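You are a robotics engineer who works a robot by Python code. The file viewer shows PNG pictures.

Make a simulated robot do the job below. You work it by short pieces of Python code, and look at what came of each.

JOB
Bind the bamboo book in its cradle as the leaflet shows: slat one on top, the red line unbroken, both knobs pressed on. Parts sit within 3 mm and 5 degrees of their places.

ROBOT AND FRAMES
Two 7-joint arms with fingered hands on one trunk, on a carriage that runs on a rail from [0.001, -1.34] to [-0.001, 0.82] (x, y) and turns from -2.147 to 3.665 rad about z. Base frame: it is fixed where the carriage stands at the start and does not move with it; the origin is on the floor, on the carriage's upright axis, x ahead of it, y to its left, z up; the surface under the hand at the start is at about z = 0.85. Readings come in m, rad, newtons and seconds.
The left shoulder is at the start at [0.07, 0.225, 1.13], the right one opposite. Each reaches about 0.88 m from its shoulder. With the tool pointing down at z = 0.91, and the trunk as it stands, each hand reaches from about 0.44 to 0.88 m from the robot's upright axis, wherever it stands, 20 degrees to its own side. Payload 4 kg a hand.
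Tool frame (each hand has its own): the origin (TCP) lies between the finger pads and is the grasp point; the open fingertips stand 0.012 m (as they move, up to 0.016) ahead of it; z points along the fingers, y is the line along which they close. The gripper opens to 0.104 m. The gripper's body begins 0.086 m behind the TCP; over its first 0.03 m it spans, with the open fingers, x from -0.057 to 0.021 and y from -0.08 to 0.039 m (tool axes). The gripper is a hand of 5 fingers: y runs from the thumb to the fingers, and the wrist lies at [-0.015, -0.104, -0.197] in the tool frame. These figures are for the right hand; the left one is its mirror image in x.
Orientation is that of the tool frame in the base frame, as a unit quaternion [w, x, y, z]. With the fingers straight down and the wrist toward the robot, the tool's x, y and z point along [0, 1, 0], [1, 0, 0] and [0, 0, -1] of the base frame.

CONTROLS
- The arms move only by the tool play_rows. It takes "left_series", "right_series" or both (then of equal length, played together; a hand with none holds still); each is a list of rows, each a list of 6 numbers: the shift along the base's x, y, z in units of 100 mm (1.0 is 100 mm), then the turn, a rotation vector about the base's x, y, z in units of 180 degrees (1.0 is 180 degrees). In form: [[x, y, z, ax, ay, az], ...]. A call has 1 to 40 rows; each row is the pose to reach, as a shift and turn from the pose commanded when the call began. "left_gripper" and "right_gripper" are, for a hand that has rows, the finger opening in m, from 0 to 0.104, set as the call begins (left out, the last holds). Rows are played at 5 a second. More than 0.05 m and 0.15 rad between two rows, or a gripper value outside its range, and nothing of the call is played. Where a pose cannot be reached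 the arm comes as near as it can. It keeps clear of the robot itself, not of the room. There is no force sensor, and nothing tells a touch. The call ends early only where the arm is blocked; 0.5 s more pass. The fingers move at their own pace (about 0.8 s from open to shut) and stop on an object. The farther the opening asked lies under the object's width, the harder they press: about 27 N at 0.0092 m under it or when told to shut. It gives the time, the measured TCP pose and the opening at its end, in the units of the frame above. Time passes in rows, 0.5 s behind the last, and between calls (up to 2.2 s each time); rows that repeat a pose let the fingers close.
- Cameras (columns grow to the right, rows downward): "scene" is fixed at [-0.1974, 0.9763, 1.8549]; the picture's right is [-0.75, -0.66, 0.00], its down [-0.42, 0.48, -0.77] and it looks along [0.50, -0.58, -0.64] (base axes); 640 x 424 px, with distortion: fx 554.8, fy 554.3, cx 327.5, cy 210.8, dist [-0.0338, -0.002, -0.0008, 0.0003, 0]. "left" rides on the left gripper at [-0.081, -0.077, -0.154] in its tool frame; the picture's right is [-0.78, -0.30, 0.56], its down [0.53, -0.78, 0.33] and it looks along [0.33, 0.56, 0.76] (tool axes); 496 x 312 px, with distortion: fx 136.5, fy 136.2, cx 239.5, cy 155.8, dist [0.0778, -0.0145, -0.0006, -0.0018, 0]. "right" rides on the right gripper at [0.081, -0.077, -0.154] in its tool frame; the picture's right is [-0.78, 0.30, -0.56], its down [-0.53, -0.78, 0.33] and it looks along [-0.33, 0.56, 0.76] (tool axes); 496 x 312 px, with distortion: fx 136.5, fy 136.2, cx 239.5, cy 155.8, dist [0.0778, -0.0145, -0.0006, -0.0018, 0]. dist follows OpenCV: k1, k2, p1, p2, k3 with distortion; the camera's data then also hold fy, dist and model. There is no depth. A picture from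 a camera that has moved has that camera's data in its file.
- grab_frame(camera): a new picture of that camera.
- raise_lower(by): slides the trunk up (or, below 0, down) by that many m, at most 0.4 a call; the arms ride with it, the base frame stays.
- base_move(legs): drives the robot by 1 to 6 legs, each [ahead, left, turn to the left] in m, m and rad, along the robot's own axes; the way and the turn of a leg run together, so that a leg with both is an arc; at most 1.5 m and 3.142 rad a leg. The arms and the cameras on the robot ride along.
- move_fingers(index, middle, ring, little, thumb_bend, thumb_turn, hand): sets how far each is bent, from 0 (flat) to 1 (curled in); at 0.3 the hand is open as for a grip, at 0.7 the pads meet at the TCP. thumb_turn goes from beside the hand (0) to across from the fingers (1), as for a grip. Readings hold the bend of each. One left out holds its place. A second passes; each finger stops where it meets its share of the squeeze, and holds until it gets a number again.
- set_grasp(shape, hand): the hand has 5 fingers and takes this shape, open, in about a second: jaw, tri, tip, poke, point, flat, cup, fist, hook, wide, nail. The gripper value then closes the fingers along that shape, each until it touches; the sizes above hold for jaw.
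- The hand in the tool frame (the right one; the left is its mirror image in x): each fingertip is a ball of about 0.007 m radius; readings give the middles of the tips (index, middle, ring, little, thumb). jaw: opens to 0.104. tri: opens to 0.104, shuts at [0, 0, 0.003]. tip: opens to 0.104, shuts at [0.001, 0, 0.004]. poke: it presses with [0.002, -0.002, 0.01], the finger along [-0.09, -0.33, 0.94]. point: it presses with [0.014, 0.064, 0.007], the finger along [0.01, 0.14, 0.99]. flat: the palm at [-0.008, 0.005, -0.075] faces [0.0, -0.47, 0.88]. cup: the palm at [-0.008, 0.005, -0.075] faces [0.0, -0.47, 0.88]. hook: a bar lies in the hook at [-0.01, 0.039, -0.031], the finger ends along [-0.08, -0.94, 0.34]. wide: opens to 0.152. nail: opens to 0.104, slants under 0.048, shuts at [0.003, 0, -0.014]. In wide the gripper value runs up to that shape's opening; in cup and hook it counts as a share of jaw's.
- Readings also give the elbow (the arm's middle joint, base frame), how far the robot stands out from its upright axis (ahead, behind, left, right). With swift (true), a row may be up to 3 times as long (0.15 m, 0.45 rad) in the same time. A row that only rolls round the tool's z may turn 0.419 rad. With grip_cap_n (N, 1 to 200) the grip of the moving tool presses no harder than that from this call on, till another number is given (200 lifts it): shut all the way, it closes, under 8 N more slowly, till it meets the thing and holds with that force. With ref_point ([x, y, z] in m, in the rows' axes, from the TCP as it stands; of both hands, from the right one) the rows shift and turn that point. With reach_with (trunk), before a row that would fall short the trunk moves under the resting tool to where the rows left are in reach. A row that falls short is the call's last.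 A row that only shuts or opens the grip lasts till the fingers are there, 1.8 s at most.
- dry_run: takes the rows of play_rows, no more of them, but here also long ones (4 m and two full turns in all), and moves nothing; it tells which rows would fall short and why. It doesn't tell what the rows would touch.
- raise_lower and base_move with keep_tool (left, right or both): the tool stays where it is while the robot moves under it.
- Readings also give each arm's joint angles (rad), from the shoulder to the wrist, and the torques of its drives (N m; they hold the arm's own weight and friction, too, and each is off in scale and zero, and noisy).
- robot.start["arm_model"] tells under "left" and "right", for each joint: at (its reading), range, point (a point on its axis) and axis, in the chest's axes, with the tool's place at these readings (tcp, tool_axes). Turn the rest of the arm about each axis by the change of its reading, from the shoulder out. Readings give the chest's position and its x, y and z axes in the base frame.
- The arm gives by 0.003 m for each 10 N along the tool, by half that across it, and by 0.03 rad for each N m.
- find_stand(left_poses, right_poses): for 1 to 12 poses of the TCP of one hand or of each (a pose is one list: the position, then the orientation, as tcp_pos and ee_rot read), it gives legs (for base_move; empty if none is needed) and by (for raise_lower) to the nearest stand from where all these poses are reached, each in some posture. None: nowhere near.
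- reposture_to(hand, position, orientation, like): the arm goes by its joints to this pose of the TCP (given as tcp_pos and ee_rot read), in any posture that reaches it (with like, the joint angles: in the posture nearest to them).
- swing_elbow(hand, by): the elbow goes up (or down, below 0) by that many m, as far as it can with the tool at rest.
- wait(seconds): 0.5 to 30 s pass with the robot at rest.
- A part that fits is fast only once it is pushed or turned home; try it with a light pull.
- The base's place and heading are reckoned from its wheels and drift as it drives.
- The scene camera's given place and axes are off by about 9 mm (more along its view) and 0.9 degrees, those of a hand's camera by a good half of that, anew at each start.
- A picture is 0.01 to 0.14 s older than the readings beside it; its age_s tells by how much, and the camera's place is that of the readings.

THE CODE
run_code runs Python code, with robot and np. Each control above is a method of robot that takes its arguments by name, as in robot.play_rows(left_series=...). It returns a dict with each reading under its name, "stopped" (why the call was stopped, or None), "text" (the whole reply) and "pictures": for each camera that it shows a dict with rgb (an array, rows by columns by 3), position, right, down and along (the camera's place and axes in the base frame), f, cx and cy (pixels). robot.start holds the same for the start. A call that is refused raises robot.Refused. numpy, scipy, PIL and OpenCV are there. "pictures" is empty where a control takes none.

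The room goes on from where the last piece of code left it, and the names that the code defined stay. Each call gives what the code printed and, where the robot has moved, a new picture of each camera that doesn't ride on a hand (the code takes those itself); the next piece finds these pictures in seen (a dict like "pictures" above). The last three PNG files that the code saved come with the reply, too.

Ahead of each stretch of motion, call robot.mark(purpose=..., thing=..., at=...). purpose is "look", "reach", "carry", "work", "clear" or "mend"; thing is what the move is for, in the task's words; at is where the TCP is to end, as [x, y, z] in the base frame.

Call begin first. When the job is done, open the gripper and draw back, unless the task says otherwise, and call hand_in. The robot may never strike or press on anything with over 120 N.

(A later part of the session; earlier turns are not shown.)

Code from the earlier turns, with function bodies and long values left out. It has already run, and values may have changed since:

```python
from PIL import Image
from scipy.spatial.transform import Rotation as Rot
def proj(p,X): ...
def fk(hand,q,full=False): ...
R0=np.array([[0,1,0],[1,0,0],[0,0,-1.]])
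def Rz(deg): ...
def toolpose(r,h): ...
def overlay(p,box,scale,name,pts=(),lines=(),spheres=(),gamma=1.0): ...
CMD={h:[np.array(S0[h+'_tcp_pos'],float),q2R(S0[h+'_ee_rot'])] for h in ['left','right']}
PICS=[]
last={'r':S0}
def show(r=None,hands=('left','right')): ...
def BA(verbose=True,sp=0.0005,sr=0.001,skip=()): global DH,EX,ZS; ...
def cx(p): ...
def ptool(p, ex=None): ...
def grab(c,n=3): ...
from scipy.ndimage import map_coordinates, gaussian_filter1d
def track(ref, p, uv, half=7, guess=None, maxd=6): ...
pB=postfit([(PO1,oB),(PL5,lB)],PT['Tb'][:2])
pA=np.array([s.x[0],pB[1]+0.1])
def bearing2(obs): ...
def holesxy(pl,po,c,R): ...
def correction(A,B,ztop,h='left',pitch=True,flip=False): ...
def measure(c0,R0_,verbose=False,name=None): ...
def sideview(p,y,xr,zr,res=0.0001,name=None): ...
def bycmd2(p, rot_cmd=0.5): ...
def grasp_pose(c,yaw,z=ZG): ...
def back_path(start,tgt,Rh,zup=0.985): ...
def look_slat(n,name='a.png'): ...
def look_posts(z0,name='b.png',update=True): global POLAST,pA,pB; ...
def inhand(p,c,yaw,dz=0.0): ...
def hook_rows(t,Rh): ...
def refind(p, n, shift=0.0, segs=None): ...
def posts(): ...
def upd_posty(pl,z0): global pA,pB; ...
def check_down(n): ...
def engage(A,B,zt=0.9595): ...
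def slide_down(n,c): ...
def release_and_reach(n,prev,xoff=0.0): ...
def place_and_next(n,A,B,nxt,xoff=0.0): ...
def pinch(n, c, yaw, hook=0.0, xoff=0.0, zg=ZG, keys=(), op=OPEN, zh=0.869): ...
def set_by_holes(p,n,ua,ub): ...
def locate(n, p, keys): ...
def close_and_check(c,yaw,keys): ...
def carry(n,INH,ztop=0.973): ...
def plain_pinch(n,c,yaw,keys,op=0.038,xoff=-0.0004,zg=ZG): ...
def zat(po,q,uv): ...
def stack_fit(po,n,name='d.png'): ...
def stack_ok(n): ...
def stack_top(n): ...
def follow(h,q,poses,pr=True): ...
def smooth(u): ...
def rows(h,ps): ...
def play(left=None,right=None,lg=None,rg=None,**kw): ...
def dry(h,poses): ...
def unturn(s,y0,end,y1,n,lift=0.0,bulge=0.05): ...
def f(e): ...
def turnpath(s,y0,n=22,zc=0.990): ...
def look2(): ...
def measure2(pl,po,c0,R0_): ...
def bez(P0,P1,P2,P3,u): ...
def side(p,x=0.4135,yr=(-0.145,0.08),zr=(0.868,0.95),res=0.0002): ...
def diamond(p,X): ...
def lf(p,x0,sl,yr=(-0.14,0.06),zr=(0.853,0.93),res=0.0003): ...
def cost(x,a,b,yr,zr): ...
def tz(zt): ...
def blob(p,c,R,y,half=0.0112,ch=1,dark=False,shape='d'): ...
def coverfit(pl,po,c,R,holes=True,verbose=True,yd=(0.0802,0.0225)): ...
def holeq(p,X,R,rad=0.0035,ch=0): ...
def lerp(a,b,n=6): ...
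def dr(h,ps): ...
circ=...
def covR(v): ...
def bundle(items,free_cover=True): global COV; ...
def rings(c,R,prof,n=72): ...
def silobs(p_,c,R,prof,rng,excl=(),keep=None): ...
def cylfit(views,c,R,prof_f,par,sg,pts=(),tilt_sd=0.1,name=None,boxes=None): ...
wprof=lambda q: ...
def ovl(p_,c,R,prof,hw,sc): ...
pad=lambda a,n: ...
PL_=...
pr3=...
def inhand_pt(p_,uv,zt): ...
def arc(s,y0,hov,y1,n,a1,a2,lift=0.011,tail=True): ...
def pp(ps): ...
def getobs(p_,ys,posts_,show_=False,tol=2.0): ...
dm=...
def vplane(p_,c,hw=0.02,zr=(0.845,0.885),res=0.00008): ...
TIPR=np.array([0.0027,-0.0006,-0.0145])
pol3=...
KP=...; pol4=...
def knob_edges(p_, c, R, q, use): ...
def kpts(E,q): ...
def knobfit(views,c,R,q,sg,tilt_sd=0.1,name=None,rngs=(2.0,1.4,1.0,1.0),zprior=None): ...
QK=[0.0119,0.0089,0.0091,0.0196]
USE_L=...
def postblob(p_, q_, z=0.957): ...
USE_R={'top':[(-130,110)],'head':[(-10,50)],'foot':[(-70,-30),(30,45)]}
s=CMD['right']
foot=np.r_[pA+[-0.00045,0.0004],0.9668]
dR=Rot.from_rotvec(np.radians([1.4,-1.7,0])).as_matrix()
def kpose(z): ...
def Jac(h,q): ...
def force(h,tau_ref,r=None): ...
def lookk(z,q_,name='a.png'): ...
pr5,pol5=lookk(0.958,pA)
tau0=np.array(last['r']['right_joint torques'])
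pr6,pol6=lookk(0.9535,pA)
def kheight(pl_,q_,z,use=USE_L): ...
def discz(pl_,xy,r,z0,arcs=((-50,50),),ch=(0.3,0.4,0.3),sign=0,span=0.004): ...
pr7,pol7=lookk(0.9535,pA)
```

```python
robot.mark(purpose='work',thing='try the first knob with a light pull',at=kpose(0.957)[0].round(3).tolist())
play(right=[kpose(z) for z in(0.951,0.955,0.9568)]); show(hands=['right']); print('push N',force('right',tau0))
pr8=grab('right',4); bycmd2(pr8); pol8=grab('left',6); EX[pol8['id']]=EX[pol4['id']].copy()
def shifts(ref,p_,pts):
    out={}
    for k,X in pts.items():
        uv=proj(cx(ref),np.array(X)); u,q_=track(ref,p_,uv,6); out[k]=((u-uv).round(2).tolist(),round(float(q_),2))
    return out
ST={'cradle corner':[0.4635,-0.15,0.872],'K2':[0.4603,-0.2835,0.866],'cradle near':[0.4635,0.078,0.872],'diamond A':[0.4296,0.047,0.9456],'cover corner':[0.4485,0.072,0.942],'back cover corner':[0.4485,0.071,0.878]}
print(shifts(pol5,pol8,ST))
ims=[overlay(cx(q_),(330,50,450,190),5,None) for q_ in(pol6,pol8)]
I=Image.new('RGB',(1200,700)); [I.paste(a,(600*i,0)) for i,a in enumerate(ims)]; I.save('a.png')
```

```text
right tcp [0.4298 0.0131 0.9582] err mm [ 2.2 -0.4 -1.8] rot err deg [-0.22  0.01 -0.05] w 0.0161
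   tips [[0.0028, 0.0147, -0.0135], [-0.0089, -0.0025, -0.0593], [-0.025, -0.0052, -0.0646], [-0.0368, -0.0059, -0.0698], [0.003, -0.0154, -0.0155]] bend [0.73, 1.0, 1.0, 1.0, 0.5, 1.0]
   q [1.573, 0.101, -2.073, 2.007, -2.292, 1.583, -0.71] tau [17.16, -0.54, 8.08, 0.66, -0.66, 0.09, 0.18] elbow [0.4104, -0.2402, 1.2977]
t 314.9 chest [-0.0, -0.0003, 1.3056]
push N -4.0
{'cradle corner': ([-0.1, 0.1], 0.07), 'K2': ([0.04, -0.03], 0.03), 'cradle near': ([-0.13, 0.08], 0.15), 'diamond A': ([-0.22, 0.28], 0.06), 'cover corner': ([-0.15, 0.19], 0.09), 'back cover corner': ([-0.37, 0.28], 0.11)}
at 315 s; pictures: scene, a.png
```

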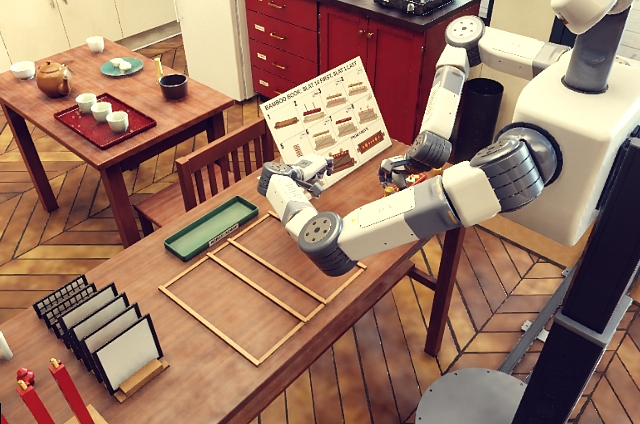

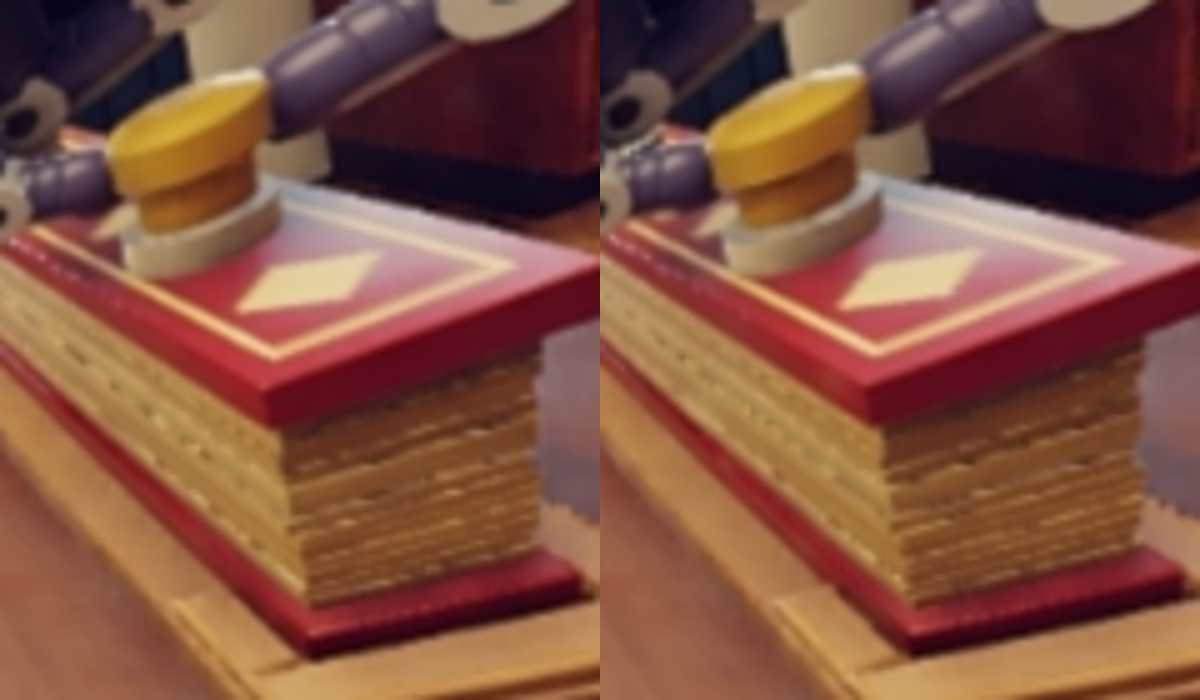

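```python
print('knob foot',discz(pol8,pA,0.009,0.954,ch=(0,0,1),sign=-1),'washer',discz(pol8,pA,0.0122,0.9456,ch=(0,1,0),sign=1))
uvk=np.array([246.,175.]); print('knob in hand camera',[(track(pr5,q_,uvk,9)[0]-uvk).round(2).tolist() for q_ in(pr6,pr7,pr8)])
play(right=[kpose(0.9590)]); show(hands=['right']); print('push N',force('right',tau0))
pr9=grab('right',4); bycmd2(pr9); pol9=grab('left',6); EX[pol9['id']]=EX[pol4['id']].copy()
print(shifts(pol5,pol9,ST)); print('knob in hand camera',(track(pr5,pr9,uvk,9)[0]-uvk).round(2))
print('knob foot',discz(pol9,pA,0.009,0.955,ch=(0,0,1),sign=-1),'washer',discz(pol9,pA,0.0122,0.9456,ch=(0,1,0),sign=1))
ims=[overlay(cx(q_),(330,50,450,190),5,None) for q_ in(pol8,pol9)]
I=Image.new('RGB',(1200,700)); [I.paste(a,(600*i,0)) for i,a in enumerate(ims)]; I.save('a.png')
```

```text
knob foot 0.9556 washer 0.9463
knob in hand camera [[0.27, -0.13], [0.91, -0.6], [-0.23, -0.11]]
right tcp [0.4293 0.0109 0.9593] err mm [ 1.7 -2.6 -2.9] rot err deg [-0.05 -0.02 -0.2 ] w 0.0154
   tips [[0.0077, 0.015, -0.0127], [-0.0089, -0.0025, -0.0593], [-0.025, -0.0052, -0.0646], [-0.0368, -0.0059, -0.0698], [0.0034, -0.0161, -0.0143]] bend [0.73, 1.0, 1.0, 1.0, 0.5, 1.0]
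   q [1.576, 0.105, -2.072, 2.011, -2.288, 1.585, -0.712] tau [17.44, -1.17, 8.99, 1.66, -1.0, -0.38, 0.17] elbow [0.4118, -0.2443, 1.2965]
t 315.6 chest [0.0005, -0.0005, 1.3058]
push N -5.0
{'cradle corner': ([0.24, 0.02], 0.08), 'K2': ([0.13, -0.08], 0.04), 'cradle near': ([1.51, 1.19], 0.19), 'diamond A': ([-0.75, 0.09], 0.06), 'cover corner': ([-0.5, 0.31], 0.09), 'back cover corner': ([0.48, 0.22], 0.12)}
knob in hand camera [-1.74 -0.53]
knob foot 0.9565 washer 0.9466
at 316 s; pictures: scene, a.png
```

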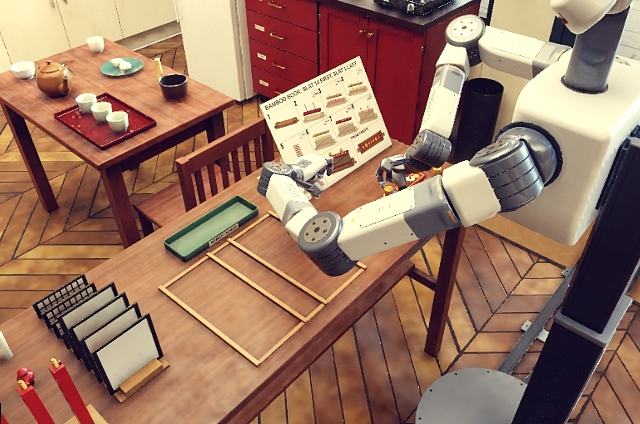

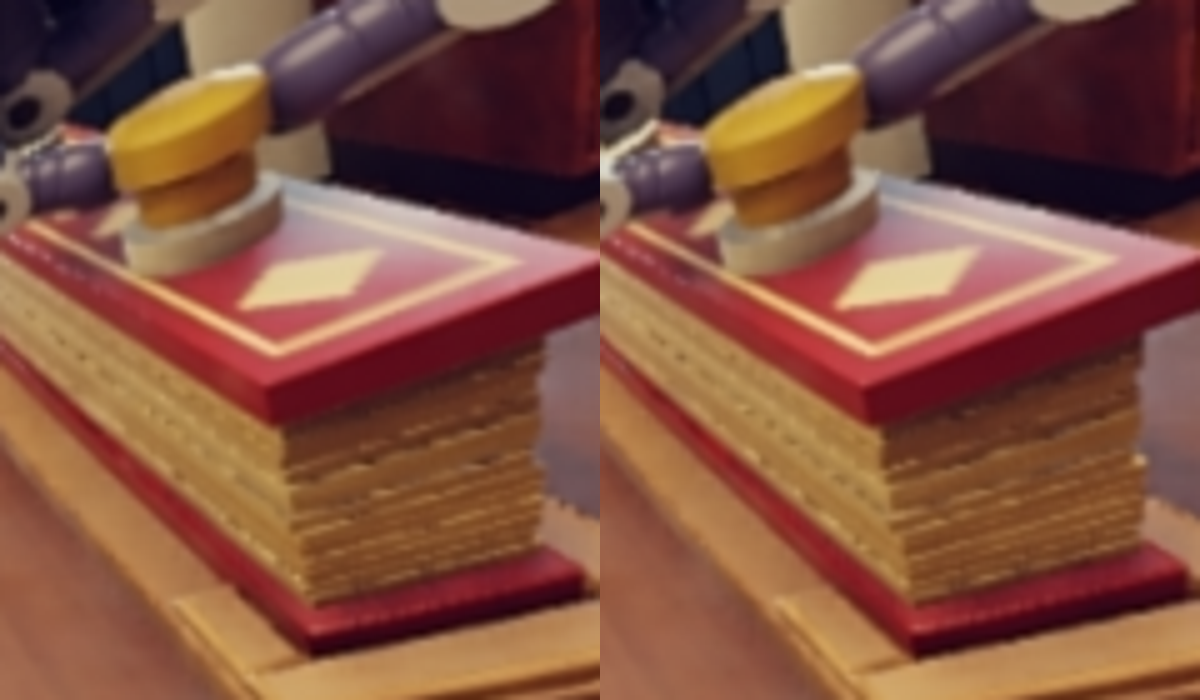

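```python
cK2,_,_=knobfit([(PICS[173],{'top':[(-180,172)],'head':[(-60,60)]}),(pr3,{'top':[(-180,172)],'head':[(-60,60)]})],np.array([0.4605,-0.282,0.8697]),np.eye(3),QK,np.array([0.0001,0.0002,0.0002,0.0002]),tilt_sd=0.001,zprior=(0.8697,0.0001))
RK2=Rz(-45)@R0; k2t=np.r_[cK2[:2],0.8662]-RK2@TIPR-np.array([0.0014,-0.0004,-0.0012]); print(k2t)
n0=kpose(0.9555); up=[(n0[0]+[0,0,0.010],n0[1]),(n0[0]+[0,-0.002,0.025],Rz(-20)@R0)]
n=9; v=np.ones(n); v[0]=0.7; v[-1]=0.45; v[-2]=0.8; us=np.cumsum(v)/v.sum(); P0=up[-1][0]; P3=k2t+[0,0,0.028]
ps=up+[(bez(P0,P0+[0.01,-0.13,0.022],P3+[0,0.01,0.10],P3,u),Rz(-20-25*min(1,u*1.15))@R0) for u in us]
pp(ps); print(max(np.linalg.norm(a[0]-b[0]) for a,b in zip(ps,ps[1:])))
r=dry('right',[n0]+ps+[(k2t,RK2),(k2t+[0,0,0.12],RK2),(np.r_[pB,0.975],Rz(-20)@R0),(np.r_[pB,0.945],Rz(-20)@R0)])
if 'every row' in r['text']:
    robot.mark(purpose='clear',thing='first knob',at=P0.round(3).tolist())
    play(right=[n0,n0],rg=0.036)
    pol10=grab('left',6); EX[pol10['id']]=EX[pol4['id']].copy()
    robot.mark(purpose='reach',thing='second knob',at=k2t.round(3).tolist())
    play(right=ps); show(hands=['right'])
    pr=grab('right',4); bycmd2(pr); pol11=grab('left',6); EX[pol11['id']]=EX[pol4['id']].copy(); print(shifts(pol5,pol11,ST))
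    print('knob foot',discz(pol11,pA,0.009,0.955,ch=(0,0,1),sign=-1),'washer',discz(pol11,pA,0.0122,0.9456,ch=(0,1,0),sign=1))
    cK2,_,_=knobfit([(pr,{'top':[(-180,172)],'head':[(-60,20)]})],cK2,np.eye(3),QK,np.array([0.0001,0.0002,0.0002,0.0002]),tilt_sd=0.001,zprior=(0.8697,0.0001),name='a.png')
    overlay(cx(pol11),(300,40,450,190),7,'b.png')
```

```text
top [ 0.4607 -0.2842  0.8697] tilt deg [-0.  0.] size mm [12.09  8.92  9.1  19.6 ] sd [0.13 0.17 0.1 ] [0.1 0.1]
[ 0.45778454 -0.28610235  0.8529    ]
[[  0.428   0.014   0.969 -19.998]
 [  0.428   0.012   0.984 -20.   ]
 [  0.43   -0.023   0.988 -22.531]
 [  0.435  -0.074   0.991 -26.148]
 [  0.44   -0.124   0.989 -29.764]
 [  0.445  -0.17    0.981 -33.381]
 [  0.45   -0.212   0.968 -36.997]
 [  0.454  -0.246   0.948 -40.613]
 [  0.456  -0.271   0.923 -44.23 ]
 [  0.458  -0.283   0.897 -45.   ]
 [  0.458  -0.286   0.881 -45.   ]]
0.05089735109541847
every row is in reach
right fingertips at the last pose, as now bent (base frame): [[0.448, -0.081, 0.957], [0.425, -0.091, 1.003], [0.418, -0.106, 1.009], [0.413, -0.117, 1.014], [0.417, -0.074, 0.959]]
Traceback (most recent call last):
  File "code155", line 13, in <module>
    play(right=ps); show(hands=['right'])
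    ~~~~^^^^^^^^^^
  File "code87", line 17, in play
    r=upd(robot.play_rows(**a,**kw))
          ~~~~~~~~~~~~~~~^^^^^^^^^^
Refused: row 4 steps farther than a row can; nothing moved
at 317 s; pictures: scene
```

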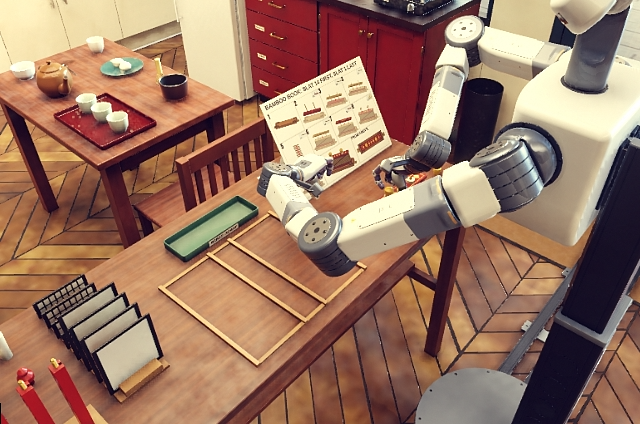

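```python
n=11; v=np.ones(n); v[0]=0.6; v[-1]=0.45; v[-2]=0.8; us=np.cumsum(v)/v.sum()
ps=up+[(bez(P0,P0+[0.01,-0.13,0.022],P3+[0,0.01,0.10],P3,u),Rz(-20-25*min(1,u*1.15))@R0) for u in us]
play(right=ps); show(hands=['right'])
pr=grab('right',4); bycmd2(pr); pol11=grab('left',6); EX[pol11['id']]=EX[pol4['id']].copy(); print(shifts(pol5,pol11,ST))
print('knob foot',discz(pol11,pA,0.009,0.955,ch=(0,0,1),sign=-1),'washer',discz(pol11,pA,0.0122,0.9456,ch=(0,1,0),sign=1))
cK2,_,_=knobfit([(pr,{'top':[(-180,172)],'head':[(-60,20)]})],cK2,np.eye(3),QK,np.array([0.0001,0.0002,0.0002,0.0002]),tilt_sd=0.001,zprior=(0.8697,0.0001),name='a.png')
overlay(cx(pol11),(300,40,450,190),7,'b.png',lines=[circ(np.r_[pA,0.9534],0.0122),circ(np.r_[pB,0.9534],0.0122)])
```

```text
right tcp [ 0.4579 -0.2873  0.8791] err mm [ 0.1 -1.2 -1.8] rot err deg [ 0.36  0.03 -0.08] w 0.0363
   tips [[0.0009, 0.026, -0.0143], [-0.0085, -0.0034, -0.0485], [-0.0248, -0.007, -0.0553], [-0.0358, -0.0082, -0.0621], [0.0015, -0.026, -0.0151]] bend [0.66, 0.93, 0.95, 0.96, 0.46, 1.0]
   q [1.468, 0.855, -2.239, 2.039, -2.576, 1.372, -0.777] tau [14.07, 0.9, 5.71, 2.12, -0.43, 0.11, 0.14] elbow [0.3005, -0.4721, 1.267]
t 319.7 chest [0.0001, 0.0001, 1.3054]
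{'cradle corner': ([-0.35, -0.09], 0.2), 'K2': ([-0.05, 0.04], 0.1), 'cradle near': ([0.39, 0.94], 0.16), 'diamond A': ([2.68, 0.01], 0.1), 'cover corner': ([-0.09, 0.39], 0.09), 'back cover corner': ([-0.37, 0.73], 0.17)}
knob foot 0.9551 washer 0.9456
top [ 0.4601 -0.2839  0.8697] tilt deg [-0.  0.] size mm [12.02  8.89  9.1  19.6 ] sd [0.14 0.15 0.1 ] [0.1 0.1]
at 320 s; pictures: scene, a.png, b.png
```

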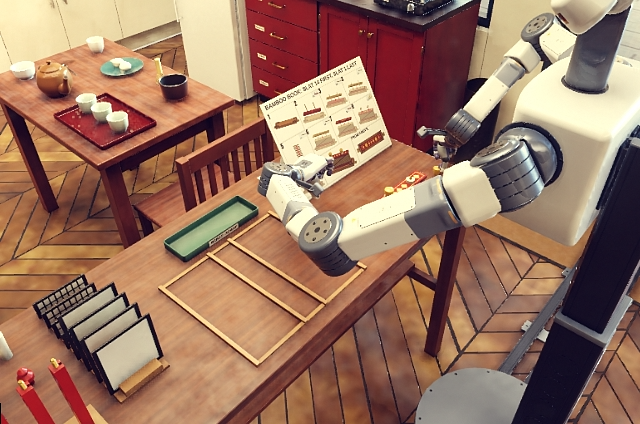

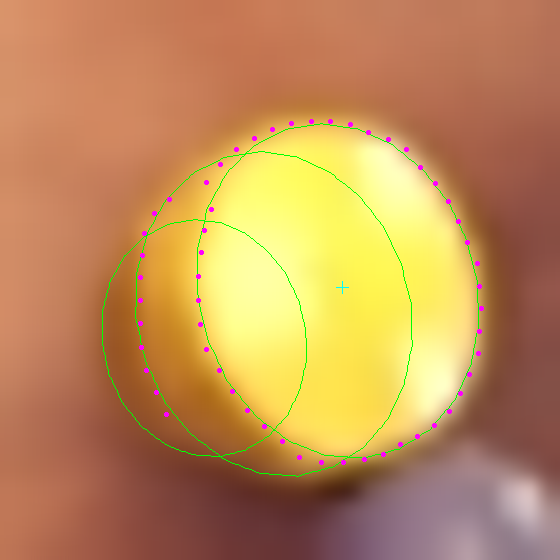

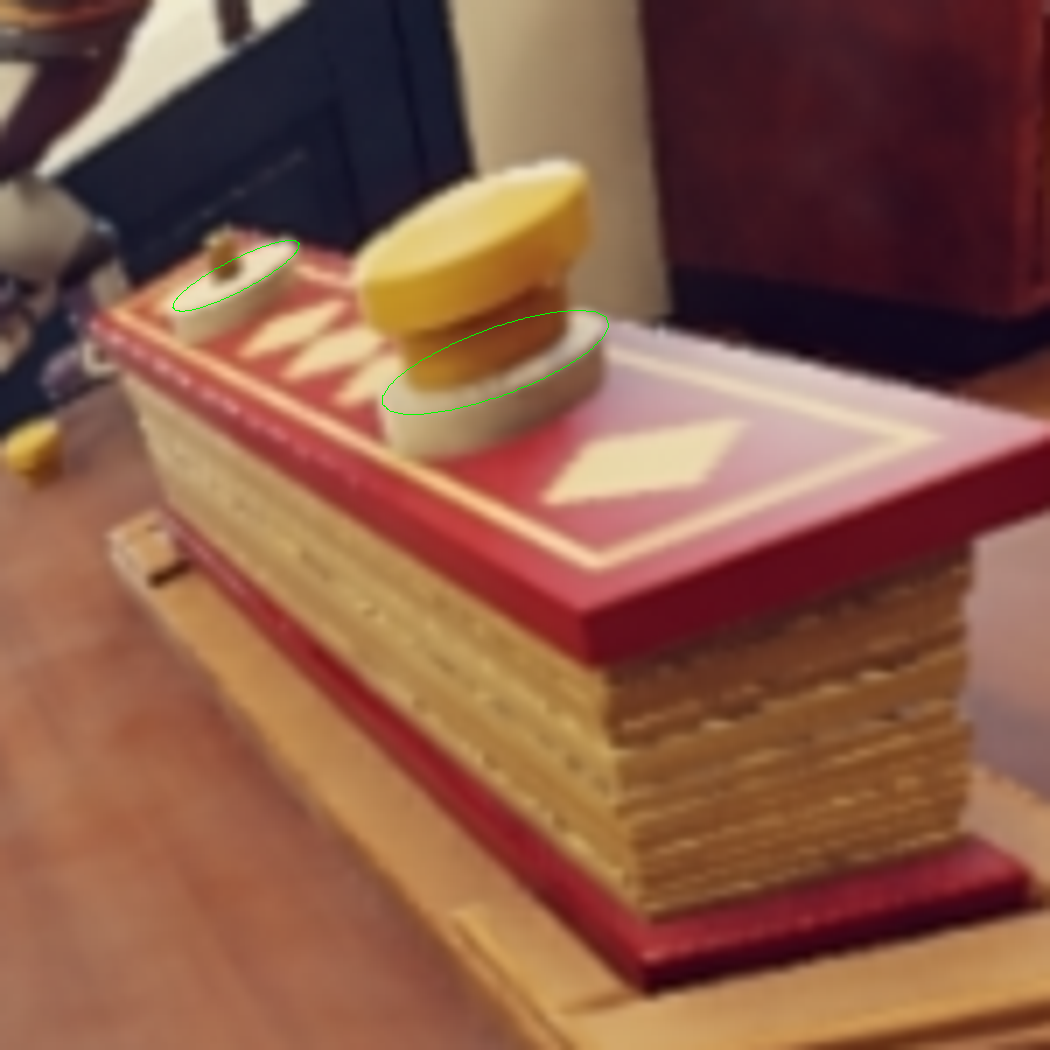

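```python
t,Rt=ptool(pr); off=t-pr['cmd']; k2t=np.r_[cK2[:2],0.8662]-RK2@TIPR-off; print((off*1000).round(1),k2t)
play(right=[(k2t+[0,0,z],RK2) for z in(0.015,0.005,0)]); show(hands=['right'])
tt,_=toolpose(last['r'],'right')
if tt[2]<k2t[2]+0.0025:
    play(rg=0.012,grip_cap_n=12); show(hands=['right'])
    pk2=grab('right',4); bycmd2(pk2)
    if last['r']['right_gripper_width']>0.015:
        robot.mark(purpose='carry',thing='second knob onto the right post',at=[round(pB[0],3),round(pB[1],3),0.956])
        IK2=np.array([0.0026,-0.0004,-0.0182]); RH=Rz(-20)@R0; hov=np.r_[pB,0.9880]-RH@IK2-np.array([0.0014,0.0002,-0.0010]); s=CMD['right']
        up=[(k2t+[0,0,0.006],RK2),(k2t+[0,0,0.015],RK2)]
        ps=up+arc(up[-1],-45,hov,-20,11,[0.0,0.0,0.12],[0.012,-0.10,0.012],lift=0.010)
        pp(ps); r=dry('right',ps+[(hov-[0,0,0.025],RH)])
        if 'every row' in r['text']:
            play(right=ps); show(hands=['right'])
            pr=grab('right',5); bycmd2(pr); pol12=grab('left',6); EX[pol12['id']]=EX[pol4['id']].copy()
            t,Rt=ptool(pr); ck=t+Rt@IK2
            overlay(cx(pr),(130,110,290,240),6,'a.png',lines=PL_+dm,pts=[ck])
            overlay(cx(pol12),(295,35,405,125),10,'b.png',lines=PL_[1:]+[circ(ck+[0,0,z],r_) for r_,z in KP],pts=[ck])
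```

```text
[ 1.1 -0.4 -1.3] [ 0.4574205  -0.28587725  0.85303916]
right tcp [ 0.4596 -0.2864  0.8509] err mm [ 2.2 -0.5 -2.1] rot err deg [ 0.36  0.03 -0.08] w 0.0363
   tips [[0.0009, 0.026, -0.0143], [-0.0085, -0.0034, -0.0485], [-0.0248, -0.007, -0.0553], [-0.0358, -0.0082, -0.0621], [0.0015, -0.026, -0.0151]] bend [0.66, 0.93, 0.95, 0.96, 0.46, 1.0]
   q [1.401, 0.82, -2.246, 1.97, -2.618, 1.339, -0.745] tau [14.01, 1.92, 5.99, 2.06, -0.36, -0.08, 0.13] elbow [0.3067, -0.4653, 1.2492]
t 320.8 chest [-0.0, 0.0, 1.3054]
right tcp [ 0.4596 -0.2862  0.8511] err mm [ 2.2 -0.3 -1.9] rot err deg [ 0.36  0.03 -0.08] w 0.018
   tips [[0.0044, 0.0157, -0.0138], [-0.0095, -0.002, -0.0533], [-0.0253, -0.0061, -0.0593], [-0.0361, -0.0082, -0.0659], [0.0028, -0.0174, -0.015]] bend [0.73, 0.97, 0.98, 0.99, 0.5, 1.0]
   q [1.401, 0.82, -2.244, 1.97, -2.618, 1.339, -0.744] tau [14.26, 1.03, 6.11, 1.84, -0.28, 0.09, 0.16] elbow [0.3067, -0.4653, 1.2492]
t 322.3 chest [-0.0002, 0.0001, 1.3054]
[[  0.457  -0.286   0.859 -45.   ]
 [  0.457  -0.286   0.868 -45.   ]
 [  0.457  -0.284   0.892 -43.711]
 [  0.456  -0.278   0.92  -41.134]
 [  0.454  -0.266   0.942 -38.557]
 [  0.451  -0.25    0.959 -35.979]
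 [  0.448  -0.23    0.971 -33.402]
 [  0.445  -0.207   0.979 -30.825]
 [  0.441  -0.182   0.984 -28.247]
 [  0.437  -0.154   0.985 -25.67 ]
 [  0.433  -0.125   0.984 -23.093]
 [  0.43   -0.101   0.982 -21.031]
 [  0.428  -0.086   0.981 -20.   ]
 [  0.428  -0.086   0.974 -20.   ]
 [  0.428  -0.086   0.971 -20.   ]]
every row is in reach
right fingertips at the last pose, as now bent (base frame): [[0.446, -0.088, 0.958], [0.423, -0.094, 0.997], [0.414, -0.108, 1.005], [0.409, -0.118, 1.01], [0.414, -0.078, 0.959]]
right tcp [ 0.4292 -0.0873  0.969 ] err mm [ 1.5 -0.9 -1.8] rot err deg [-0.16  0.03  0.05] w 0.0177
   tips [[0.0044, 0.0157, -0.0138], [-0.0096, -0.0017, -0.0593], [-0.0251, -0.0048, -0.0648], [-0.0371, -0.0058, -0.0701], [0.0028, -0.0174, -0.015]] bend [0.73, 1.0, 1.0, 1.0, 0.5, 1.0]
   q [1.548, 0.445, -2.051, 2.211, -2.412, 1.602, -0.867] tau [14.53, 0.62, 6.39, 1.72, -0.5, -0.06, 0.16] elbow [0.3818, -0.3554, 1.2871]
t 325.7 chest [0.0005, -0.0003, 1.306]
at 326 s; pictures: scene, a.png, b.png
```

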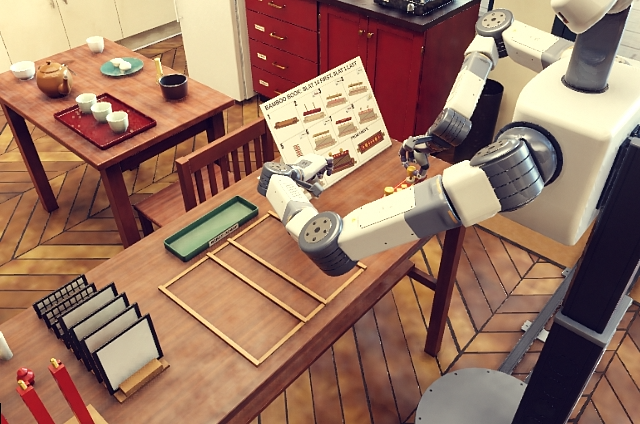

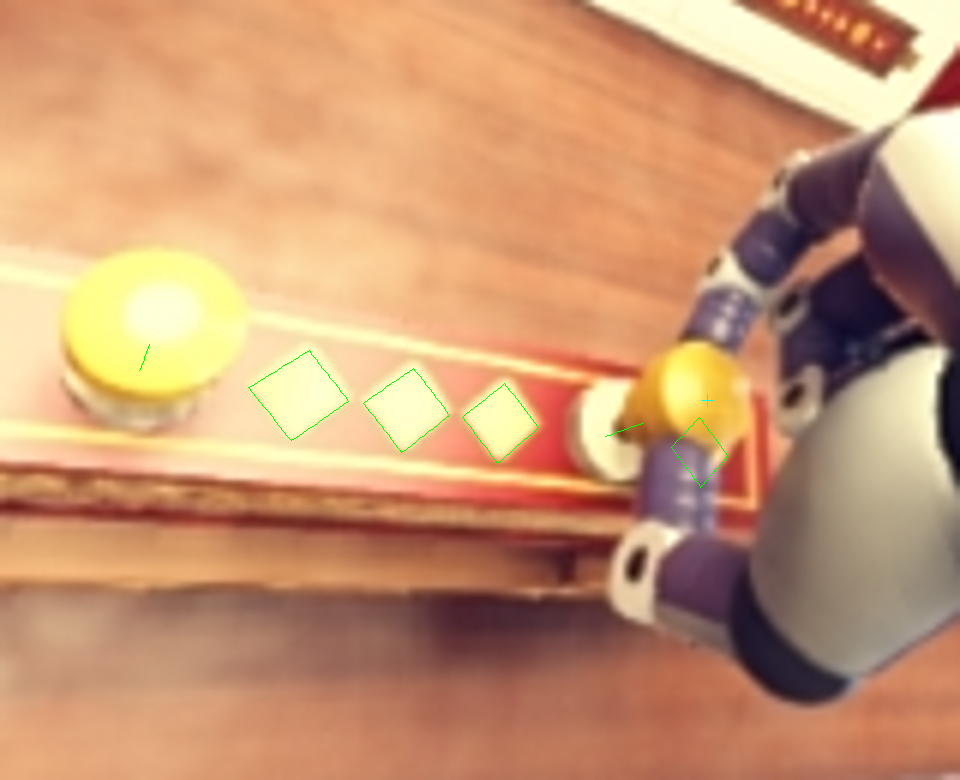

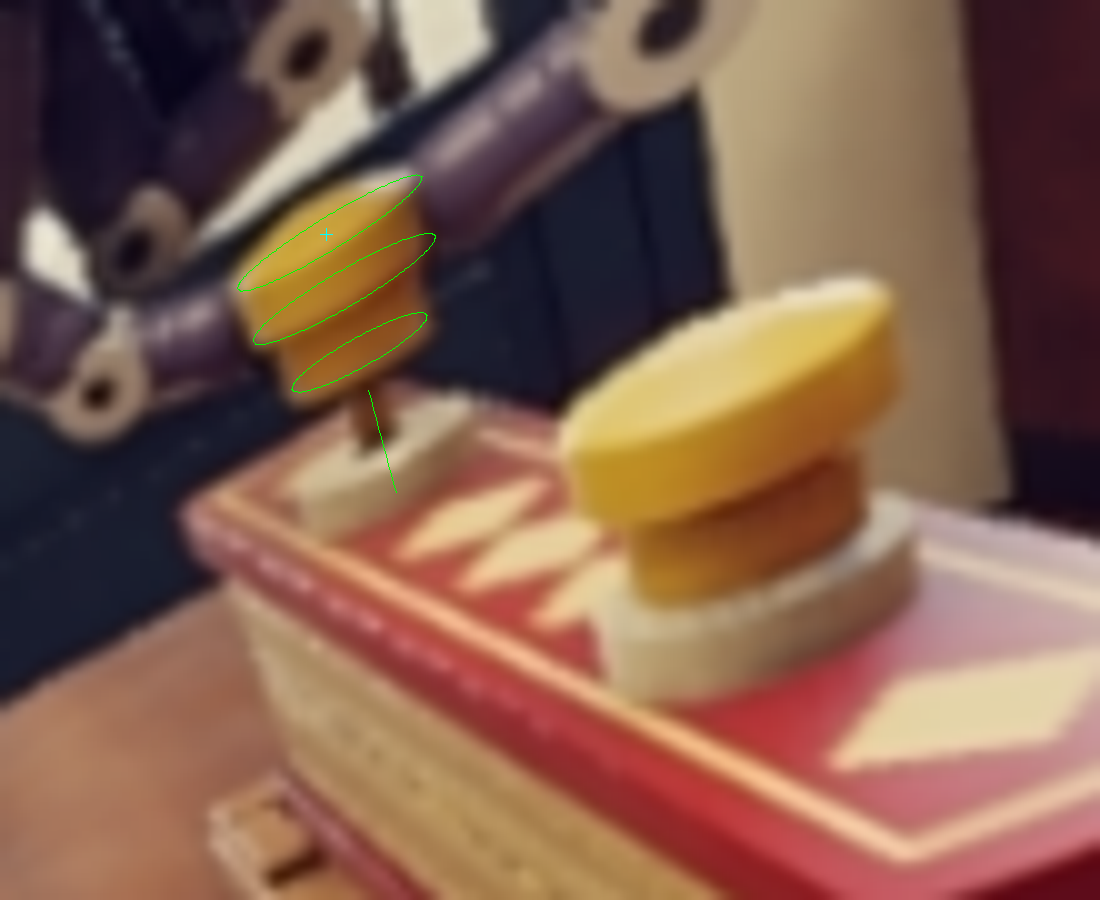

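```python
for rep in range(2):
    bundle([(pr,getobs(pr,(-0.022,0,0.022),[])),(pol12,getobs(pol12,(0.08,-0.022),[(pB,0.9555,0.9595)],show_=rep))],free_cover=False)
SG=np.array([0.0001,0.0003,0.0002,0.0004])
cA,RA,qA=knobfit([(pr,{'top':[(-180,172)]}),(pol12,USE_L)],np.r_[pA,0.9747],np.eye(3),QK,SG,name='b.png',tilt_sd=0.02)
print('knob A top - post',((cA[:2]-pA)*1000).round(2),'foot',(((cA-RA[:,2]*qA[3])[:2]-pA)*1000).round(2),(cA-RA[:,2]*qA[3])[2].round(4))
for ts in(0.1,0.012):
    cK,RK,qK=knobfit([(pr,USE_R),(pol12,USE_L)],ck+[-0.0003,0.001,0],np.eye(3),QK,SG,name='a.png' if ts>0.05 else None,tilt_sd=ts)
    bot=cK-RK[:,2]*qK[3]; print('top - post',((cK[:2]-pB)*1000).round(2),'foot - post',((bot[:2]-pB)*1000).round(2),bot[2].round(4))
overlay(cx(pr),(218,160,258,195),25,'c.png',lines=[circ(np.r_[pB,0.9534],0.0026),circ(np.r_[pB,0.9534],0.0035),circ(np.r_[pB,0.9534],0.0122),circ(bot,0.0091)])
```

```text
202 right shift [ 0.3  0.4  0.1 -0.5  0.4 -0.6] diam [[0.04, 0.01], [0.04, 0.02], [-0.1, -0.0]] post []
203 left shift [-4.2 -0.8 -1.6 -0.   0.8  0.6] diam [[-0.01, 0.05], [-0.16, -0.03]] post (np.float64(0.06), np.float64(0.1), 12)
cover [0.05 0.99] 0.9456 0.24
[5.  5.  5.  5.2 5.  5.3 5.3 5.  5.  4.9 4.9 4.8] [ 0.08  0.07  0.07  0.02 -0.03 -0.03 -0.13 -0.13 -0.14 -0.19 -0.19 -0.14]
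202 right shift [ 0.  -0.   0.   0.  -0.  -0.2] diam [[0.03, 0.0], [0.04, 0.01], [-0.07, -0.01]] post []
203 left shift [-0.3  0.  -0.5 -0.   0.   0. ] diam [[0.01, -0.0], [-0.12, 0.03]] post (np.float64(0.04), np.float64(0.1), 12)
cover [0.05 0.99] 0.9456 0.24
top [0.4295 0.017  0.9758] tilt deg [0.5 1.4] size mm [12.05  8.74  8.82 20.72] sd [0.08 0.09 0.1 ] [0.6 0.4]
knob A top - post [0.17 0.64] foot [-0.    0.15] 0.9551
top [ 0.4301 -0.083   0.9885] tilt deg [1.9 2.7] size mm [11.88  8.73  9.43 20.53] sd [0.13 0.22 0.19] [0.8 0.5]
top - post [0.49 0.6 ] foot - post [-0.2  -0.36] 0.968
top [ 0.43   -0.0833  0.9882] tilt deg [1.  0.8] size mm [11.91  8.74  9.37 20.34] sd [0.13 0.2  0.18] [0.6 0.4]
top - post [0.35 0.34] foot - post [0.01 0.06] 0.9679
at 326 s; pictures: b.png, a.png, c.png
```

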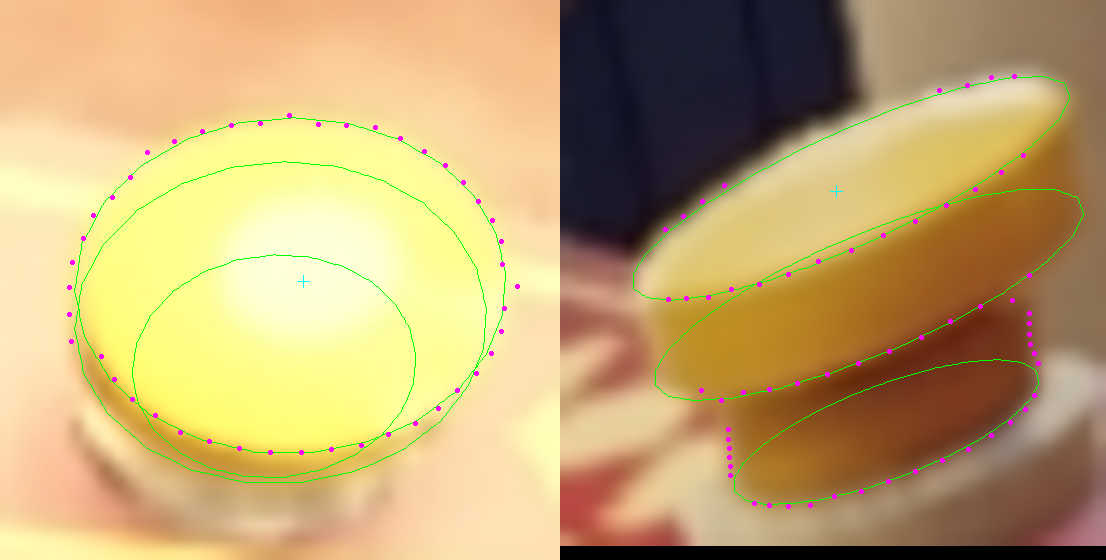

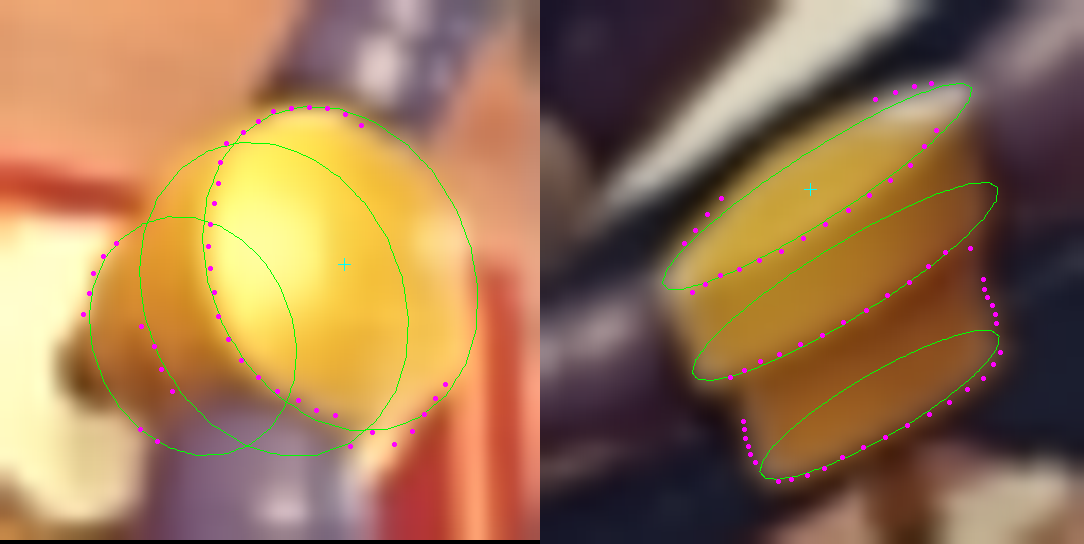

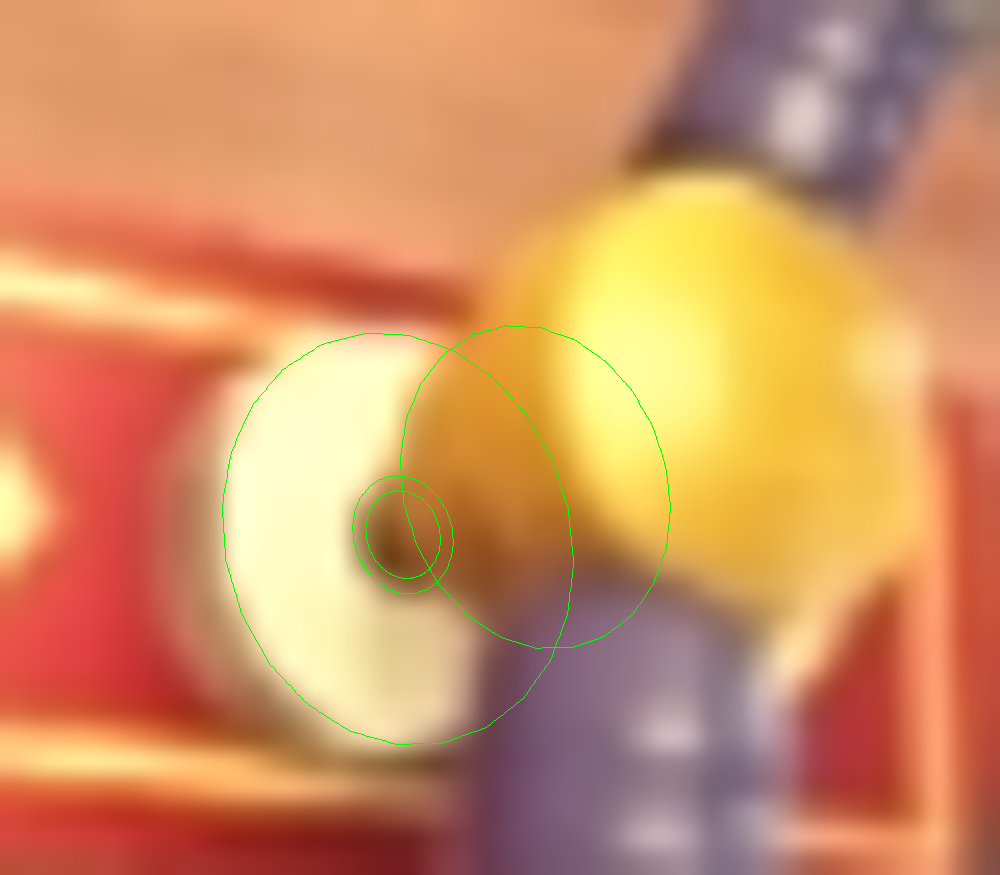

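```python
s=CMD['right']; foot=np.r_[pB+[-0.00005,-0.0001],0.9679]; dR=Rot.from_rotvec(np.radians([1.0,-1.0,0])).as_matrix()
def kposeB(z): return np.r_[pB,z]+dR@(s[0]-foot),dR@s[1]
tau0=np.array(last['r']['right_joint torques'])
play(right=[kposeB(z) for z in(0.9660,0.9640,0.9610,0.9580)]); show(hands=['right']); F=force('right',tau0); print('push N',F)
prb,polb=lookk(0.958,pB,'a.png'); print('knob in hand camera',(track(pr,prb,np.array([246.,175.]),9)[0]-[246,175]).round(2))
```

```text
right tcp [ 0.4282 -0.0864  0.9592] err mm [ 0.5 -0.1 -1.6] rot err deg [-0.12 -0.06  0.05] w 0.0175
   tips [[0.0044, 0.0157, -0.0138], [-0.0096, -0.0017, -0.0593], [-0.0251, -0.0048, -0.0648], [-0.0371, -0.0058, -0.0701], [0.0036, -0.0174, -0.0149]] bend [0.73, 1.0, 1.0, 1.0, 0.5, 1.0]
   q [1.525, 0.449, -2.072, 2.21, -2.466, 1.592, -0.841] tau [14.65, -0.64, 6.66, 2.47, -0.48, -0.1, 0.16] elbow [0.383, -0.3574, 1.2841]
t 326.8 chest [0.0005, -0.0004, 1.306]
push N -0.5
knob in hand camera [-0.38 -0.24]
at 327 s; pictures: scene, a.png
```

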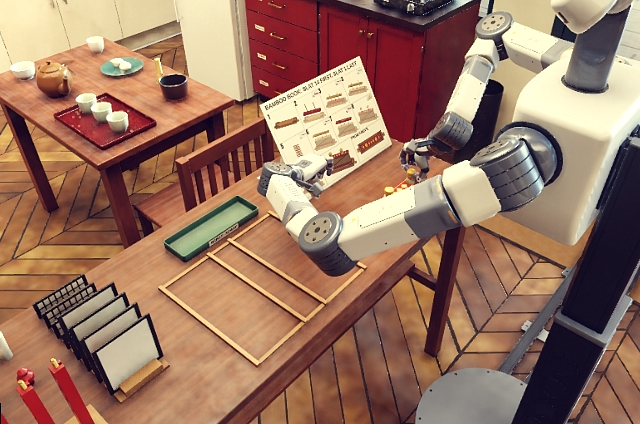

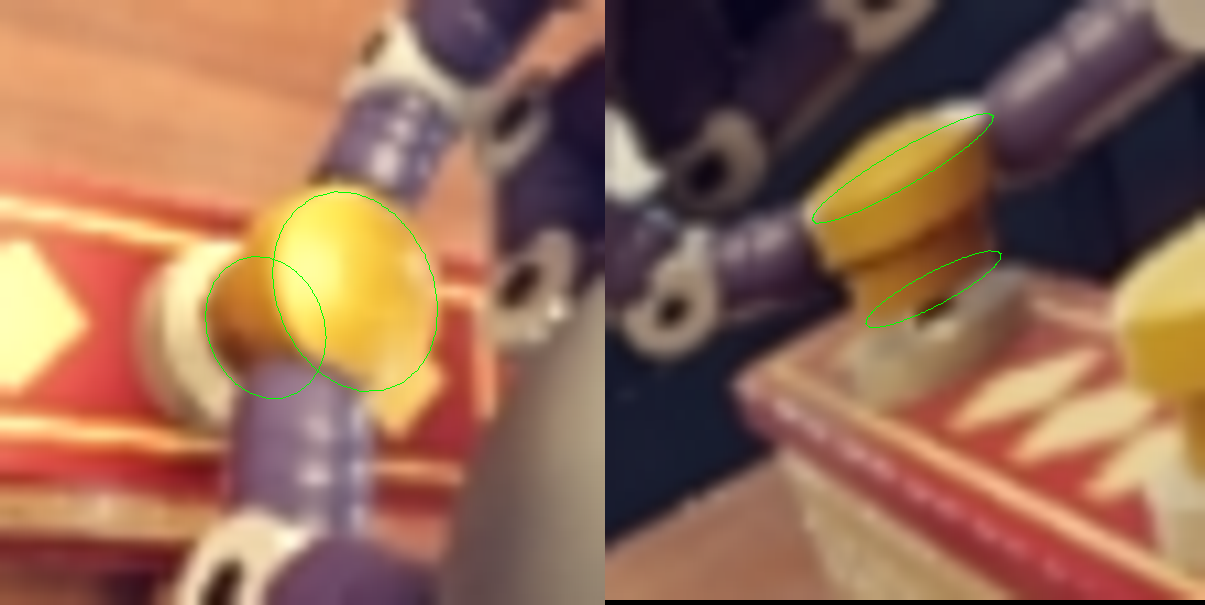

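```python
robot.mark(purpose='work',thing='press the second knob on',at=kposeB(0.955)[0].round(3).tolist())
tau0=np.array(last['r']['right_joint torques'])
def gap(q_,n=6,ref=None):
    pl_=grab('left',n); EX[pl_['id']]=EX[(ref or pol12)['id']].copy(); bundle_q([(pl_,getobs(pl_,(0.08,-0.022),[]))])
    return pl_,(kheight0(pl_,q_),discz(pl_,q_,0.009,0.955,ch=(0,0,1),sign=-1,span=0.003),discz(pl_,q_,0.0122,0.9456,ch=(0,1,0),sign=1,span=0.003))
import io,contextlib
def bundle_q(items):
    with contextlib.redirect_stdout(io.StringIO()): bundle(items,free_cover=False)
def kheight0(pl_,q_): return round(discz(pl_,q_,0.012,0.9755,ch=(0,1,0),sign=1,span=0.003),4)
pl_,g=gap(pA); print('knob A: rim, foot, cover',g)
play(right=[kposeB(z) for z in(0.956,0.954)]); print('push N',force('right',tau0),last['r']['right_tcp_pos']); pl1,g=gap(pB); print('knob B',g)
play(right=[kposeB(z) for z in(0.951,0.9475)]); print('push N',force('right',tau0),last['r']['right_tcp_pos']); pl2,g=gap(pB); print('knob B',g); show(hands=['right'])
ims=[overlay(cx(q_),(305,50,355,100),12,None) for q_ in(pl1,pl2)]
I=Image.new('RGB',(1200,600)); [I.paste(a,(600*i,0)) for i,a in enumerate(ims)]; I.save('a.png')
```

```text
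knob A: rim, foot, cover (np.float64(0.9752), np.float64(0.9549), np.float64(0.9455))
push N 2.3 [0.4305, -0.088, 0.9561]
knob B (np.float64(0.9749), np.float64(0.9548), np.float64(0.9462))
push N 10.4 [0.4298, -0.0868, 0.9548]
knob B (np.float64(0.9752), np.float64(0.9552), np.float64(0.9463))
right tcp [ 0.4298 -0.0868  0.9548] err mm [ 2.1 -0.5  4.5] rot err deg [ 0.05 -0.5   0.05] w 0.0184
   tips [[0.0044, 0.0157, -0.0138], [-0.0096, -0.0017, -0.0593], [-0.0251, -0.0048, -0.0648], [-0.0371, -0.0058, -0.0701], [0.004, -0.0158, -0.0162]] bend [0.73, 1.0, 1.0, 1.0, 0.5, 1.0]
   q [1.513, 0.447, -2.082, 2.199, -2.487, 1.585, -0.836] tau [10.5, -1.38, 4.1, 1.05, 0.12, -1.01, 0.12] elbow [0.3812, -0.3557, 1.2791]
t 328.1 chest [-0.0013, -0.0001, 1.3062]
at 328 s; pictures: scene, a.png
```

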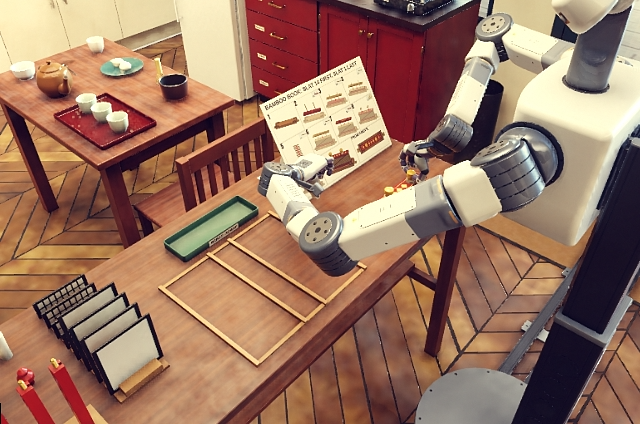

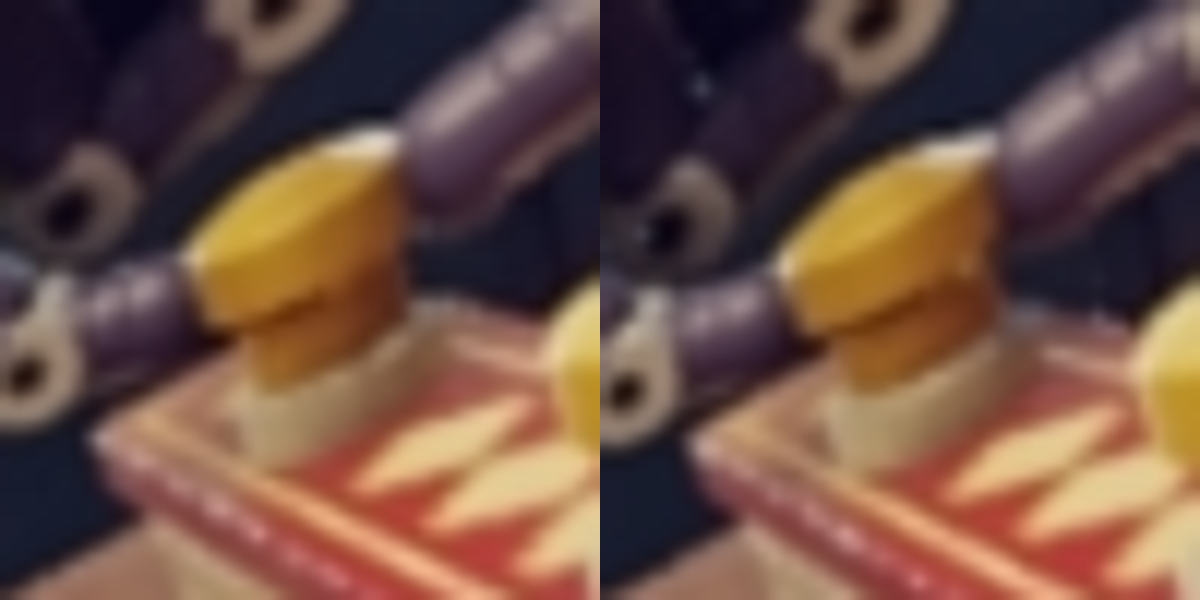

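```python
robot.mark(purpose='work',thing='try the second knob with a light pull',at=kposeB(0.9595)[0].round(3).tolist())
play(right=[kposeB(z) for z in(0.953,0.957,0.9595)]); print('push N',force('right',tau0)); show(hands=['right'])
pl3,g=gap(pB); print('knob B',g); prc=grab('right',4); bycmd2(prc); print('knob in hand camera',(track(prb,prc,np.array([246.,175.]),9)[0]-[246,175]).round(2))
ST2={'cradle corner':[0.4635,-0.15,0.872],'cover far corner':[0.4485,-0.1385,0.943],'diamond':[0.4296,-0.055,0.9456],'knob A':[0.4294,0.0164,0.972],'table edge':[0.50,-0.33,0.852]}
print(shifts(pl1,pl3,ST2))
ims=[overlay(cx(q_),(300,45,370,135),8,None) for q_ in(pl1,pl3)]
I=Image.new('RGB',(1120,720)); [I.paste(a,(560*i,0)) for i,a in enumerate(ims)]; I.save('a.png')
```

```text
push N -3.4
right tcp [ 0.4278 -0.0859  0.9593] err mm [ 0.1  0.4 -3. ] rot err deg [-0.09  0.1   0.05] w 0.0169
   tips [[0.0044, 0.0156, -0.0129], [-0.0096, -0.0017, -0.0593], [-0.0251, -0.0048, -0.0648], [-0.0371, -0.0058, -0.0701], [0.0042, -0.0179, -0.0149]] bend [0.73, 1.0, 1.0, 1.0, 0.5, 1.0]
   q [1.524, 0.447, -2.072, 2.211, -2.464, 1.593, -0.841] tau [16.27, -0.88, 7.68, 1.73, -0.53, 0.34, 0.18] elbow [0.3814, -0.356, 1.2801]
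t 329.1 chest [0.0005, -0.001, 1.3064]
knob B (np.float64(0.9762), np.float64(0.9563), np.float64(0.9478))
knob in hand camera [-0.37  0.06]
{'cradle corner': ([0.4, 0.03], 0.2), 'cover far corner': ([0.12, -1.54], 0.13), 'diamond': ([0.71, -1.33], 0.06), 'knob A': ([1.01, -0.91], 0.02), 'table edge': ([0.24, -0.13], 0.04)}
at 329 s; pictures: scene, a.png
```

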